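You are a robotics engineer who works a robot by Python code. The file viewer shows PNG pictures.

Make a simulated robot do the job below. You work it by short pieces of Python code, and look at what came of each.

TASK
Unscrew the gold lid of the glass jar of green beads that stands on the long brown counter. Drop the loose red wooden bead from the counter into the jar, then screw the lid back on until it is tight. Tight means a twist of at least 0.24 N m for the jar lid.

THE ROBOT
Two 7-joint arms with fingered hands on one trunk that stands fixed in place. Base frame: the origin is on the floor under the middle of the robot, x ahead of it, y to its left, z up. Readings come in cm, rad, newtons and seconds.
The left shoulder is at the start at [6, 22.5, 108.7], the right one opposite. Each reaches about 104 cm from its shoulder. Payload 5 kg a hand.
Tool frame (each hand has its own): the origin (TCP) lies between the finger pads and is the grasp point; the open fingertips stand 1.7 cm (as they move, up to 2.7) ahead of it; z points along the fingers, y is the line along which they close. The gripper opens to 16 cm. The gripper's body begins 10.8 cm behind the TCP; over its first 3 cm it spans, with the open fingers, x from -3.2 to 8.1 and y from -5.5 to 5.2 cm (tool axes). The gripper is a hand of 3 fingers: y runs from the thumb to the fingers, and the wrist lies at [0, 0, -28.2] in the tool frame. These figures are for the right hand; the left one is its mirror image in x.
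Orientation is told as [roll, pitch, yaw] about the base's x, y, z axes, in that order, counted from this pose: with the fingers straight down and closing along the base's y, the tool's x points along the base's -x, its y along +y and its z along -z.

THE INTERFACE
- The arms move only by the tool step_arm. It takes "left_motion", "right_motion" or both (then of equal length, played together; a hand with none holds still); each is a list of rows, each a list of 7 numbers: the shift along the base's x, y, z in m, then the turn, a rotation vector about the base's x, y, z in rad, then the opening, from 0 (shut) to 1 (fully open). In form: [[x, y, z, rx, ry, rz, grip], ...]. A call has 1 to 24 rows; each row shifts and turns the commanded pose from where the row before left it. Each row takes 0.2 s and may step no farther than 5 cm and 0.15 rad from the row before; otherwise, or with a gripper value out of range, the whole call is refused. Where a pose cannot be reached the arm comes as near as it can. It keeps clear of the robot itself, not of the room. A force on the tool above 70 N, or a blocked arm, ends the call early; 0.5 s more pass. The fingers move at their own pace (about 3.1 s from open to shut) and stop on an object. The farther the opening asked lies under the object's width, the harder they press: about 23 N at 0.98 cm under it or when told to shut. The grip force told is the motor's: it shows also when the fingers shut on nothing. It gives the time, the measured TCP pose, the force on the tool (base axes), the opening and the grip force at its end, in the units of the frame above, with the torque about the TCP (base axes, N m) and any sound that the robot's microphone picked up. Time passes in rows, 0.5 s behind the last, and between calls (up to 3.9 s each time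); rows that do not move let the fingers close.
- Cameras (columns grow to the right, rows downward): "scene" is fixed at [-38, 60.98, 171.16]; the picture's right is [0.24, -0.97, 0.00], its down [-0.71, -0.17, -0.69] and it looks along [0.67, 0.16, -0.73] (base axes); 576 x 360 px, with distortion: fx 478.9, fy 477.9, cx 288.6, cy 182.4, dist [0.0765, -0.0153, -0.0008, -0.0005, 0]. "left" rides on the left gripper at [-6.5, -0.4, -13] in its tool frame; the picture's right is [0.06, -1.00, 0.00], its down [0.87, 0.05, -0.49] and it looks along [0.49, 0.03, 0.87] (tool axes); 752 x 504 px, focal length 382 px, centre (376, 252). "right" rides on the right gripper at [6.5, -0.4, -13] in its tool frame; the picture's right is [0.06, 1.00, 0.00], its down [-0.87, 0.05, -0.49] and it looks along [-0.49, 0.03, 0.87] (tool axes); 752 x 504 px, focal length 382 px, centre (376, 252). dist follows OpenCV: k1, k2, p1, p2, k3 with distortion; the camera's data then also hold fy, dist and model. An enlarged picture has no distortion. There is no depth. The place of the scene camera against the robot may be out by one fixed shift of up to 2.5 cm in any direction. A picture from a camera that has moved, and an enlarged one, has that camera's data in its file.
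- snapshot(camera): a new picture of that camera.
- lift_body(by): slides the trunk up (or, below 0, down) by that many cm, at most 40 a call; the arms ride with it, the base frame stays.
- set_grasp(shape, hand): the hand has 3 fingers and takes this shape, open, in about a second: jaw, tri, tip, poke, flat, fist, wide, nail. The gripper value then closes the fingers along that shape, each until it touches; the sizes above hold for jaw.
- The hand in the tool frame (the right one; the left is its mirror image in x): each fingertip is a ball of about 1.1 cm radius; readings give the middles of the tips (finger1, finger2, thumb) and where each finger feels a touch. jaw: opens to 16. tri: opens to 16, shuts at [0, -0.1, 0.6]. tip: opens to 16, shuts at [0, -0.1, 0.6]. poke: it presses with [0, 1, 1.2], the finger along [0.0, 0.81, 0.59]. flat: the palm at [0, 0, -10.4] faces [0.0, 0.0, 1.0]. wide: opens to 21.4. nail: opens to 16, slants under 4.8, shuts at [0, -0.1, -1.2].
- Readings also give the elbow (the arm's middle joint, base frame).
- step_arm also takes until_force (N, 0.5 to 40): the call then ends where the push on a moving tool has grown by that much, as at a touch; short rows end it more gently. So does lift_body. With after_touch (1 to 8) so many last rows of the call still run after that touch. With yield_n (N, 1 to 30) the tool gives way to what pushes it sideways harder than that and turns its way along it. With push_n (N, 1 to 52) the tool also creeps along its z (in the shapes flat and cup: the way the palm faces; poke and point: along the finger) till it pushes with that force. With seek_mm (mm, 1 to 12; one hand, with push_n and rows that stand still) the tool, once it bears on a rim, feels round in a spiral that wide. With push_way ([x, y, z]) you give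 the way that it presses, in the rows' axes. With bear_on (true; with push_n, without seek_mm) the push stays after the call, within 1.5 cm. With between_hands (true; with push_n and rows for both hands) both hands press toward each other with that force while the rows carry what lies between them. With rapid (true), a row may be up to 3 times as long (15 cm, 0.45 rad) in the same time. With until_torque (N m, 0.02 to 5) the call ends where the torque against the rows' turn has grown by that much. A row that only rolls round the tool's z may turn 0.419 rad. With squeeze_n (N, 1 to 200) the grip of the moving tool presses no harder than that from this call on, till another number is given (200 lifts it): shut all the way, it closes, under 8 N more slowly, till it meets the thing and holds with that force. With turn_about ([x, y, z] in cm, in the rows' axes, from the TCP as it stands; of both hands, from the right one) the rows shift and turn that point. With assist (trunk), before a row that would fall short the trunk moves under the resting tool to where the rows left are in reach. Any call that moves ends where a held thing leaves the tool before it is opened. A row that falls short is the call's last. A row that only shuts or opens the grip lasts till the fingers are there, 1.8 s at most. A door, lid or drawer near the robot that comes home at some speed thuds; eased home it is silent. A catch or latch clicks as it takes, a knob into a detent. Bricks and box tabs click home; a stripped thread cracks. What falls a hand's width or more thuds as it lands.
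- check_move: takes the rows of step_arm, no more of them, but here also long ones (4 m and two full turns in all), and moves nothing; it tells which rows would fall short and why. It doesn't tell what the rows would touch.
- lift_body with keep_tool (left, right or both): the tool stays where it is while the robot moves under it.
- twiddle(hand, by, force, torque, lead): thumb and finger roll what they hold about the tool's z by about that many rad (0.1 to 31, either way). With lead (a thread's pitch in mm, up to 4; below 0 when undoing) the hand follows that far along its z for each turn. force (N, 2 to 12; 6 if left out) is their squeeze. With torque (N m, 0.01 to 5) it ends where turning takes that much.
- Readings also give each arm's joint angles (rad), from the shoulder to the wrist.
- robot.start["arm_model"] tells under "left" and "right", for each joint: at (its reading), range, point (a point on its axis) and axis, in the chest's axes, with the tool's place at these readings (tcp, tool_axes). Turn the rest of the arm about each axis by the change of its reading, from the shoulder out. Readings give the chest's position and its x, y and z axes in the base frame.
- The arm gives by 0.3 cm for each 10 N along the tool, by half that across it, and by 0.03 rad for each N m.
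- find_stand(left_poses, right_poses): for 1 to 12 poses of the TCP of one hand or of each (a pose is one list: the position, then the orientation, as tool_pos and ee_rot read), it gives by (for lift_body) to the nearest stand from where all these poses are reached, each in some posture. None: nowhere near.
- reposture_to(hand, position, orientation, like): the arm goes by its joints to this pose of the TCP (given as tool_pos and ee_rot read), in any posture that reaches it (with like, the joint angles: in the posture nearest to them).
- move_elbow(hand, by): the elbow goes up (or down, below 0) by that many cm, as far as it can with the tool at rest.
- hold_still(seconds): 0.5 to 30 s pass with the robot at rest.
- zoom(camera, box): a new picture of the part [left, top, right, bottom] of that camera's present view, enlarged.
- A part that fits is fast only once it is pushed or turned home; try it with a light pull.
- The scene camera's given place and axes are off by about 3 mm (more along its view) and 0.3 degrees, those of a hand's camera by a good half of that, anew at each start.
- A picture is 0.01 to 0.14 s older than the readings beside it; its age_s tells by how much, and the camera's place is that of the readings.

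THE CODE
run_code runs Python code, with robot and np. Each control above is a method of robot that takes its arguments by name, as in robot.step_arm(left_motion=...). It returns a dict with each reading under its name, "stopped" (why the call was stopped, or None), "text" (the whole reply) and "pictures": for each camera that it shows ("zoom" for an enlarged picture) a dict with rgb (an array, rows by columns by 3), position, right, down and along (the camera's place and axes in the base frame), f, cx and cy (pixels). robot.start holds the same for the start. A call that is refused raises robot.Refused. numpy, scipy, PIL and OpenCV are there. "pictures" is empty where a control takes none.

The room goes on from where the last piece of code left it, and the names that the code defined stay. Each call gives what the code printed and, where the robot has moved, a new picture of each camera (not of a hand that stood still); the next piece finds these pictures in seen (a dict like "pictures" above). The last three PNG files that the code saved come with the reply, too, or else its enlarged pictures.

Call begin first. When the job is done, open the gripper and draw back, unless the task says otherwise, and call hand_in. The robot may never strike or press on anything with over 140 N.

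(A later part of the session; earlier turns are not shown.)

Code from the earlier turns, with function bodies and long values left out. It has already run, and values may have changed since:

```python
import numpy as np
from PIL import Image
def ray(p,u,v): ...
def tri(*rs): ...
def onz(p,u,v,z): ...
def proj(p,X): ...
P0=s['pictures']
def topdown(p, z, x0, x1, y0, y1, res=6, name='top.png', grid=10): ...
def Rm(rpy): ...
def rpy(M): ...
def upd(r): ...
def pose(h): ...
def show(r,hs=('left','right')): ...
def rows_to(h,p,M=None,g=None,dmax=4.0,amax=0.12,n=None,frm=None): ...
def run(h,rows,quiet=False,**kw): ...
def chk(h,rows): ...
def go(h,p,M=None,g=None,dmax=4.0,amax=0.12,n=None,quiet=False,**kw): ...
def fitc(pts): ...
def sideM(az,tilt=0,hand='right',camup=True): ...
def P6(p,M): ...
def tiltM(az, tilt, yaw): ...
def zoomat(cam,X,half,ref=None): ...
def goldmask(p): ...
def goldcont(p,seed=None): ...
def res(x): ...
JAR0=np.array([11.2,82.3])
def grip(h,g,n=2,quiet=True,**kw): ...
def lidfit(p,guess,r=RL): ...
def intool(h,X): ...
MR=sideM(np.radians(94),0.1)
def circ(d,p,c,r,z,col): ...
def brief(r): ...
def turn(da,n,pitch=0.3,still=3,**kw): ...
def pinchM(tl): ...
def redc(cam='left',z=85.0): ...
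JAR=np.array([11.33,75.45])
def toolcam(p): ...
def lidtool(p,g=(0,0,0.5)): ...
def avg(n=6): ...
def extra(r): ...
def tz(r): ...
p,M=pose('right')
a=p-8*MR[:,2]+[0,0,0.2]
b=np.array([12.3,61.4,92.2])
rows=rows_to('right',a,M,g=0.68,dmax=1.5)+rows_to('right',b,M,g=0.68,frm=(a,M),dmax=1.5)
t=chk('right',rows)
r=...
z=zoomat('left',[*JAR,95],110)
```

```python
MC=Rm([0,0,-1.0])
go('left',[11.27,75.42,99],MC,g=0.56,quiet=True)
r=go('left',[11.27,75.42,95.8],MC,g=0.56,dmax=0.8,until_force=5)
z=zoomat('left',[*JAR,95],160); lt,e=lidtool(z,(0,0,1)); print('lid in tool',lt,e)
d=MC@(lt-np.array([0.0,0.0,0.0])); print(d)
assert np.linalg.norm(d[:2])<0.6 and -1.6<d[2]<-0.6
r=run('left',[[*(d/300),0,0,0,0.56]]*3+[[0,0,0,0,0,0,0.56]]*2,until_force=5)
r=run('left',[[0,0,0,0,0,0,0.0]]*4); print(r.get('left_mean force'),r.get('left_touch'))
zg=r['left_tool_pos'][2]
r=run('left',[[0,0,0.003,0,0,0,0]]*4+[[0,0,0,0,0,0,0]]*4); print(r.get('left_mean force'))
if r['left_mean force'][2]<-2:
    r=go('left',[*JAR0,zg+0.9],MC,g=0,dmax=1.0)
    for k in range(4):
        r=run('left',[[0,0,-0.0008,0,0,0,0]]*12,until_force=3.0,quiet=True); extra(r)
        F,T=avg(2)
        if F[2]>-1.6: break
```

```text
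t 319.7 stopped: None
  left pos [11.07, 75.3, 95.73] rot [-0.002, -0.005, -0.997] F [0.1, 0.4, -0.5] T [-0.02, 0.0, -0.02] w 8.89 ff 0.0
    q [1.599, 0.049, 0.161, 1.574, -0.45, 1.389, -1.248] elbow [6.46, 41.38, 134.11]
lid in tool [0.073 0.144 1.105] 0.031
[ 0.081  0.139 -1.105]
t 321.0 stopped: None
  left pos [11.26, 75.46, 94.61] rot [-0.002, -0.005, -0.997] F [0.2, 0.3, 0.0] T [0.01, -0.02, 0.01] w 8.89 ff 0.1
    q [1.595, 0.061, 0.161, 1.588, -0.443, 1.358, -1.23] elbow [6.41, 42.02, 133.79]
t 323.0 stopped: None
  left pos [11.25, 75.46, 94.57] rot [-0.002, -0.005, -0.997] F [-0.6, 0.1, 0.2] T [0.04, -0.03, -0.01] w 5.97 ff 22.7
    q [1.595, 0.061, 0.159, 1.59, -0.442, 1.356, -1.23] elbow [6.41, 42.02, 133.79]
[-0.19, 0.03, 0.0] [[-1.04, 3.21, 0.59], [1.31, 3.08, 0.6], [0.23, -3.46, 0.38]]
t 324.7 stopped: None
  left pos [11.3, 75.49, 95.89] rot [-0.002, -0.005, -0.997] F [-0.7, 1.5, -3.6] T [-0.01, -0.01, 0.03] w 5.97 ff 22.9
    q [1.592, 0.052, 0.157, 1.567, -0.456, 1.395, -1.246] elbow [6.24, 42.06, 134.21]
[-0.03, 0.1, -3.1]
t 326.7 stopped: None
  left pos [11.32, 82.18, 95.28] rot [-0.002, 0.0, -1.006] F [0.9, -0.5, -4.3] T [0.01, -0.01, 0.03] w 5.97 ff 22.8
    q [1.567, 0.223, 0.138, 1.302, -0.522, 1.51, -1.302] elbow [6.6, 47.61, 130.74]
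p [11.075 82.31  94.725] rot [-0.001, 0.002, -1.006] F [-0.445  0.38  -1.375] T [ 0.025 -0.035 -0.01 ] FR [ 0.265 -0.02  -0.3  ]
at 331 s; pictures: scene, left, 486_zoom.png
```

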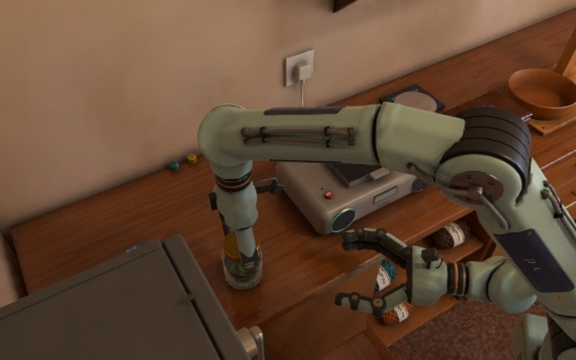

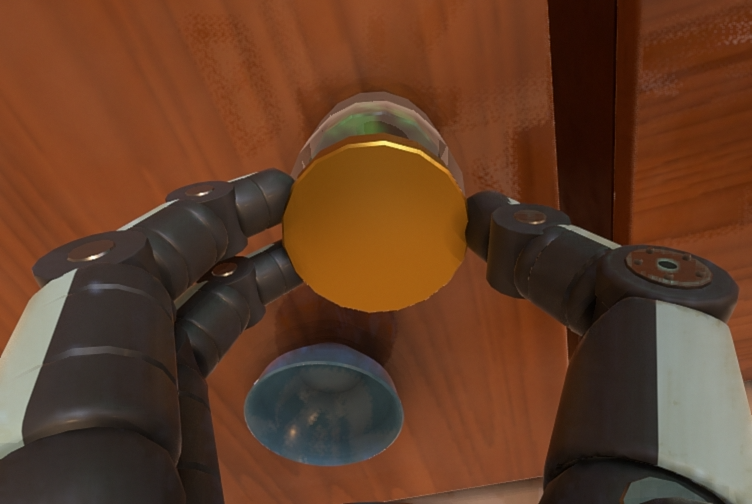

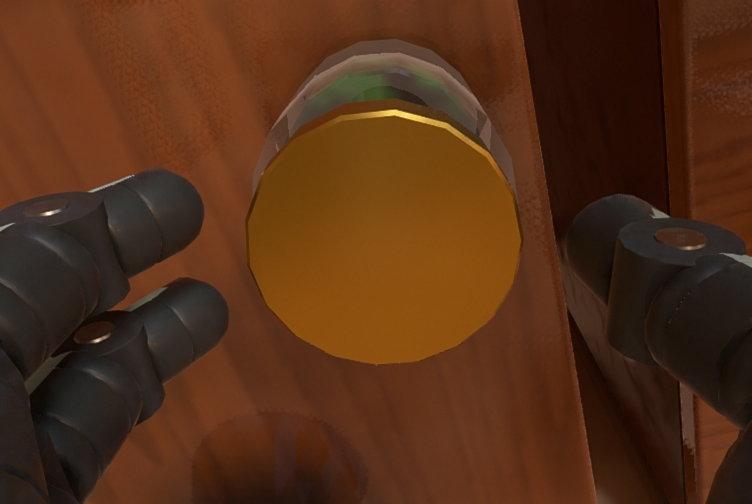

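```python
run('left',[[0,0,-0.0005,0,0,0,0]],quiet=True)
r=grip('left',0.6,n=3,quiet=False); extra(r)
r=go('left',[*JAR0,104],MC,g=0.6,dmax=2)
z=zoomat('left',[*JAR0,95],95); print('lid',lidfit(z,[*JAR0,95]))
ZR=zoomat('right',[*JAR0,89.5],85)
p,M=pose('right'); via=np.array([22,48,100.]); e_=np.array([38,25,106.])
rows=rows_to('right',via,MR,g=0.68,dmax=3)+rows_to('right',e_,MR,g=1.0,frm=(via,MR),dmax=3)
t=chk('right',rows)
if 'every row' in t: run('right',rows)
a=np.array([14,76,114.]); b=np.array([28,56,118.])
rows=rows_to('left',a,MC,g=0.6,dmax=3)+rows_to('left',b,MC,g=1.0,frm=(a,MC),dmax=3)
t=chk('left',rows)
if 'every row' in t: run('left',rows)
r=upd(robot.hold_still(seconds=2)); show(r)
SF=robot.snapshot(camera='scene')['pictures']['scene']
Image.fromarray(np.vstack([P0['scene']['rgb'],SF['rgb']])).save('cmp.png')
Image.fromarray(ZR['rgb']).save('jar_r.png')
Image.fromarray(robot.zoom(camera='scene',box=[100,130,320,310])['pictures']['zoom']['rgb']).save('jar_s.png')
```

```text
t 333.0 stopped: None
  left pos [11.12, 82.32, 94.65] rot [-0.001, 0.002, -1.006] F [-0.9, -0.3, -0.1] T [0.0, 0.0, 0.01] w 9.52 ff 0.1
    q [1.566, 0.23, 0.136, 1.312, -0.513, 1.487, -1.293] elbow [6.38, 47.61, 130.09]
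t 334.0 stopped: stopped in row 3 (left hand): the arm was blocked (arm near the other arm); the commanded pose is now the measured one
  left pos [11.24, 82.39, 97.11] rot [-0.001, 0.002, -1.006] F [0.2, 0.1, 1.1] T [0.01, 0.0, 0.0] w 9.53 ff 0.1
    q [1.555, 0.22, 0.124, 1.258, -0.541, 1.569, -1.33] elbow [6.82, 47.68, 130.4]
lid (array([11.018, 82.287, 94.809]), np.float64(0.019))
every row is in reach
right fingertips at the last pose, as now bent (base frame): [[44.4, 26.2, 107.5], [44.4, 25.9, 104.5], [31.5, 25.0, 106.0]]
t 337.9 stopped: None
  right pos [38.16, 24.82, 105.89] rot [-0.01, 1.469, -1.515] F [-0.5, 0.0, -0.1] T [0.0, 0.01, -0.01] w 15.95 ff 0.1
    q [-0.017, 0.593, 0.661, 2.229, 1.592, 0.747, -1.393] elbow [30.9, -30.55, 129.16]
every row is in reach
left fingertips at the last pose, as now bent (base frame): [[33.7, 57.9, 117.4], [32.0, 60.4, 117.3], [22.9, 52.8, 117.4]]
t 341.5 stopped: None
  left pos [27.95, 55.99, 118.21] rot [0.001, 0.006, -1.004] F [0.8, 0.5, 0.6] T [0.0, -0.02, -0.01] w 15.9 ff 0.1
    q [1.279, -0.26, 0.456, 1.431, -0.833, 2.075, -0.991] elbow [5.62, 29.48, 138.53]
t 343.5 stopped: None
  left pos [27.94, 56.04, 118.2] rot [0.0, 0.002, -1.005] F [-0.4, 0.3, 0.2] T [-0.01, -0.01, 0.03] w 15.9 ff 0.0
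    q [1.279, -0.258, 0.452, 1.429, -0.831, 2.077, -0.995] elbow [5.37, 29.5, 138.32]
  right pos [38.16, 24.99, 105.97] rot [-0.01, 1.47, -1.514] F [-0.3, -0.6, 0.4] T [-0.01, 0.02, 0.03] w 15.95 ff 0.1
    q [-0.019, 0.593, 0.661, 2.229, 1.592, 0.747, -1.393] elbow [31.07, -30.58, 129.19]
at 343 s; pictures: scene, right, left, cmp.png, jar_r.png, jar_s.png
```

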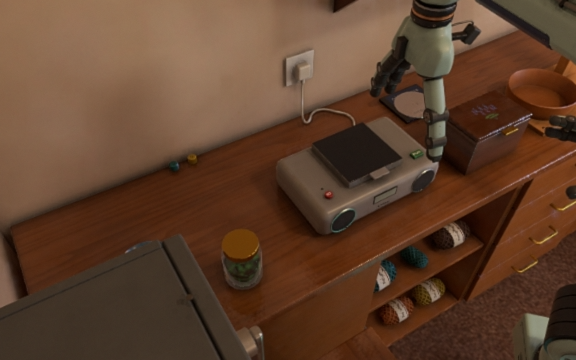

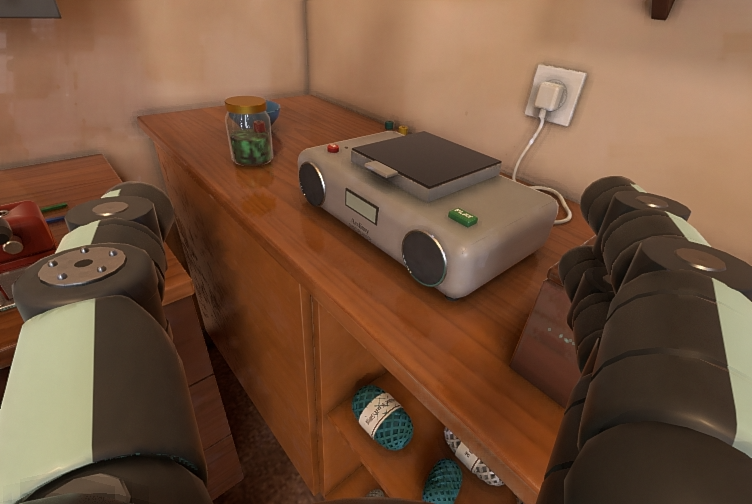

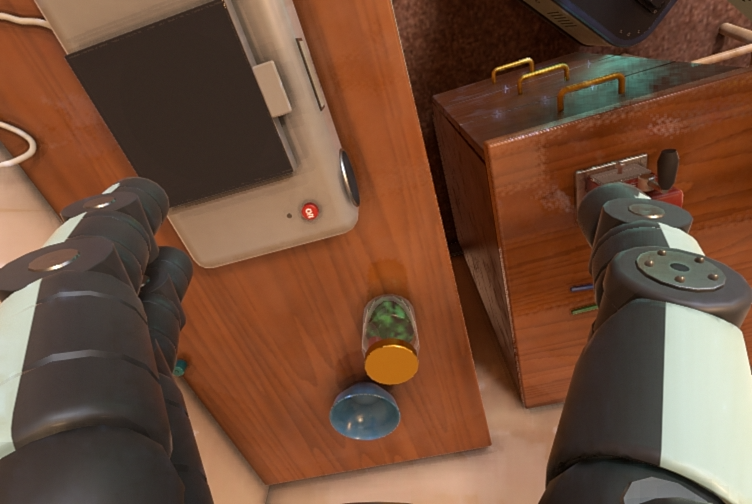

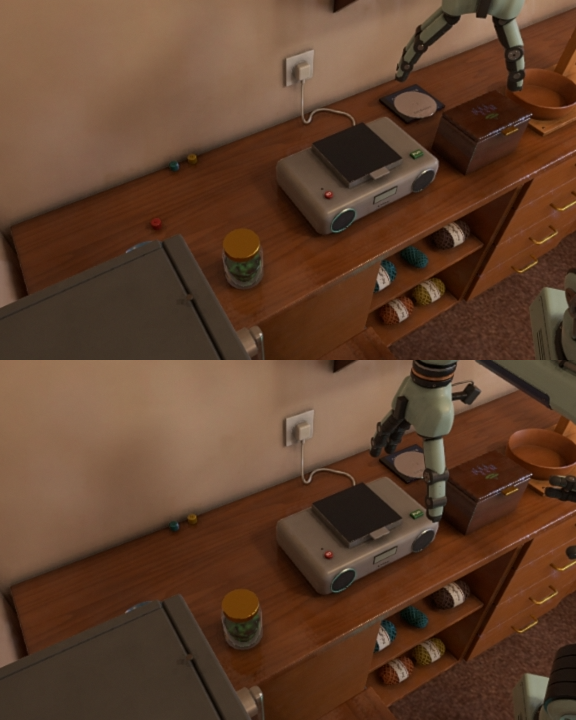

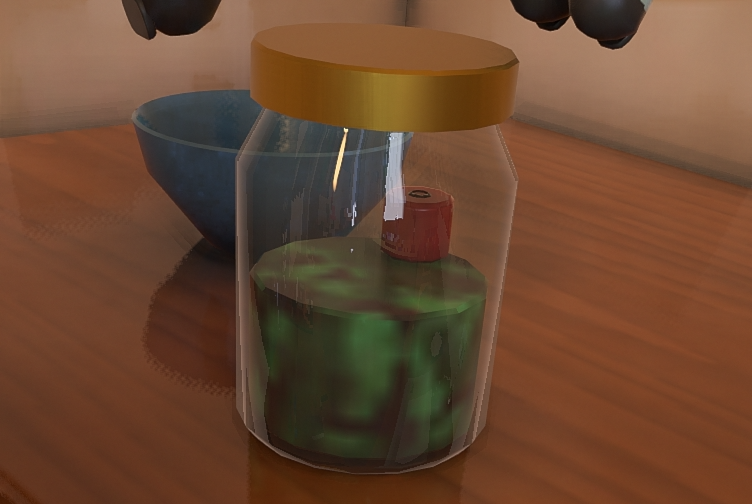

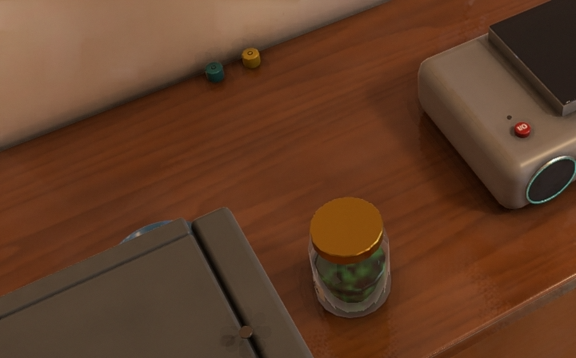

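Request:
hand_in()

```text
Handed in.
```

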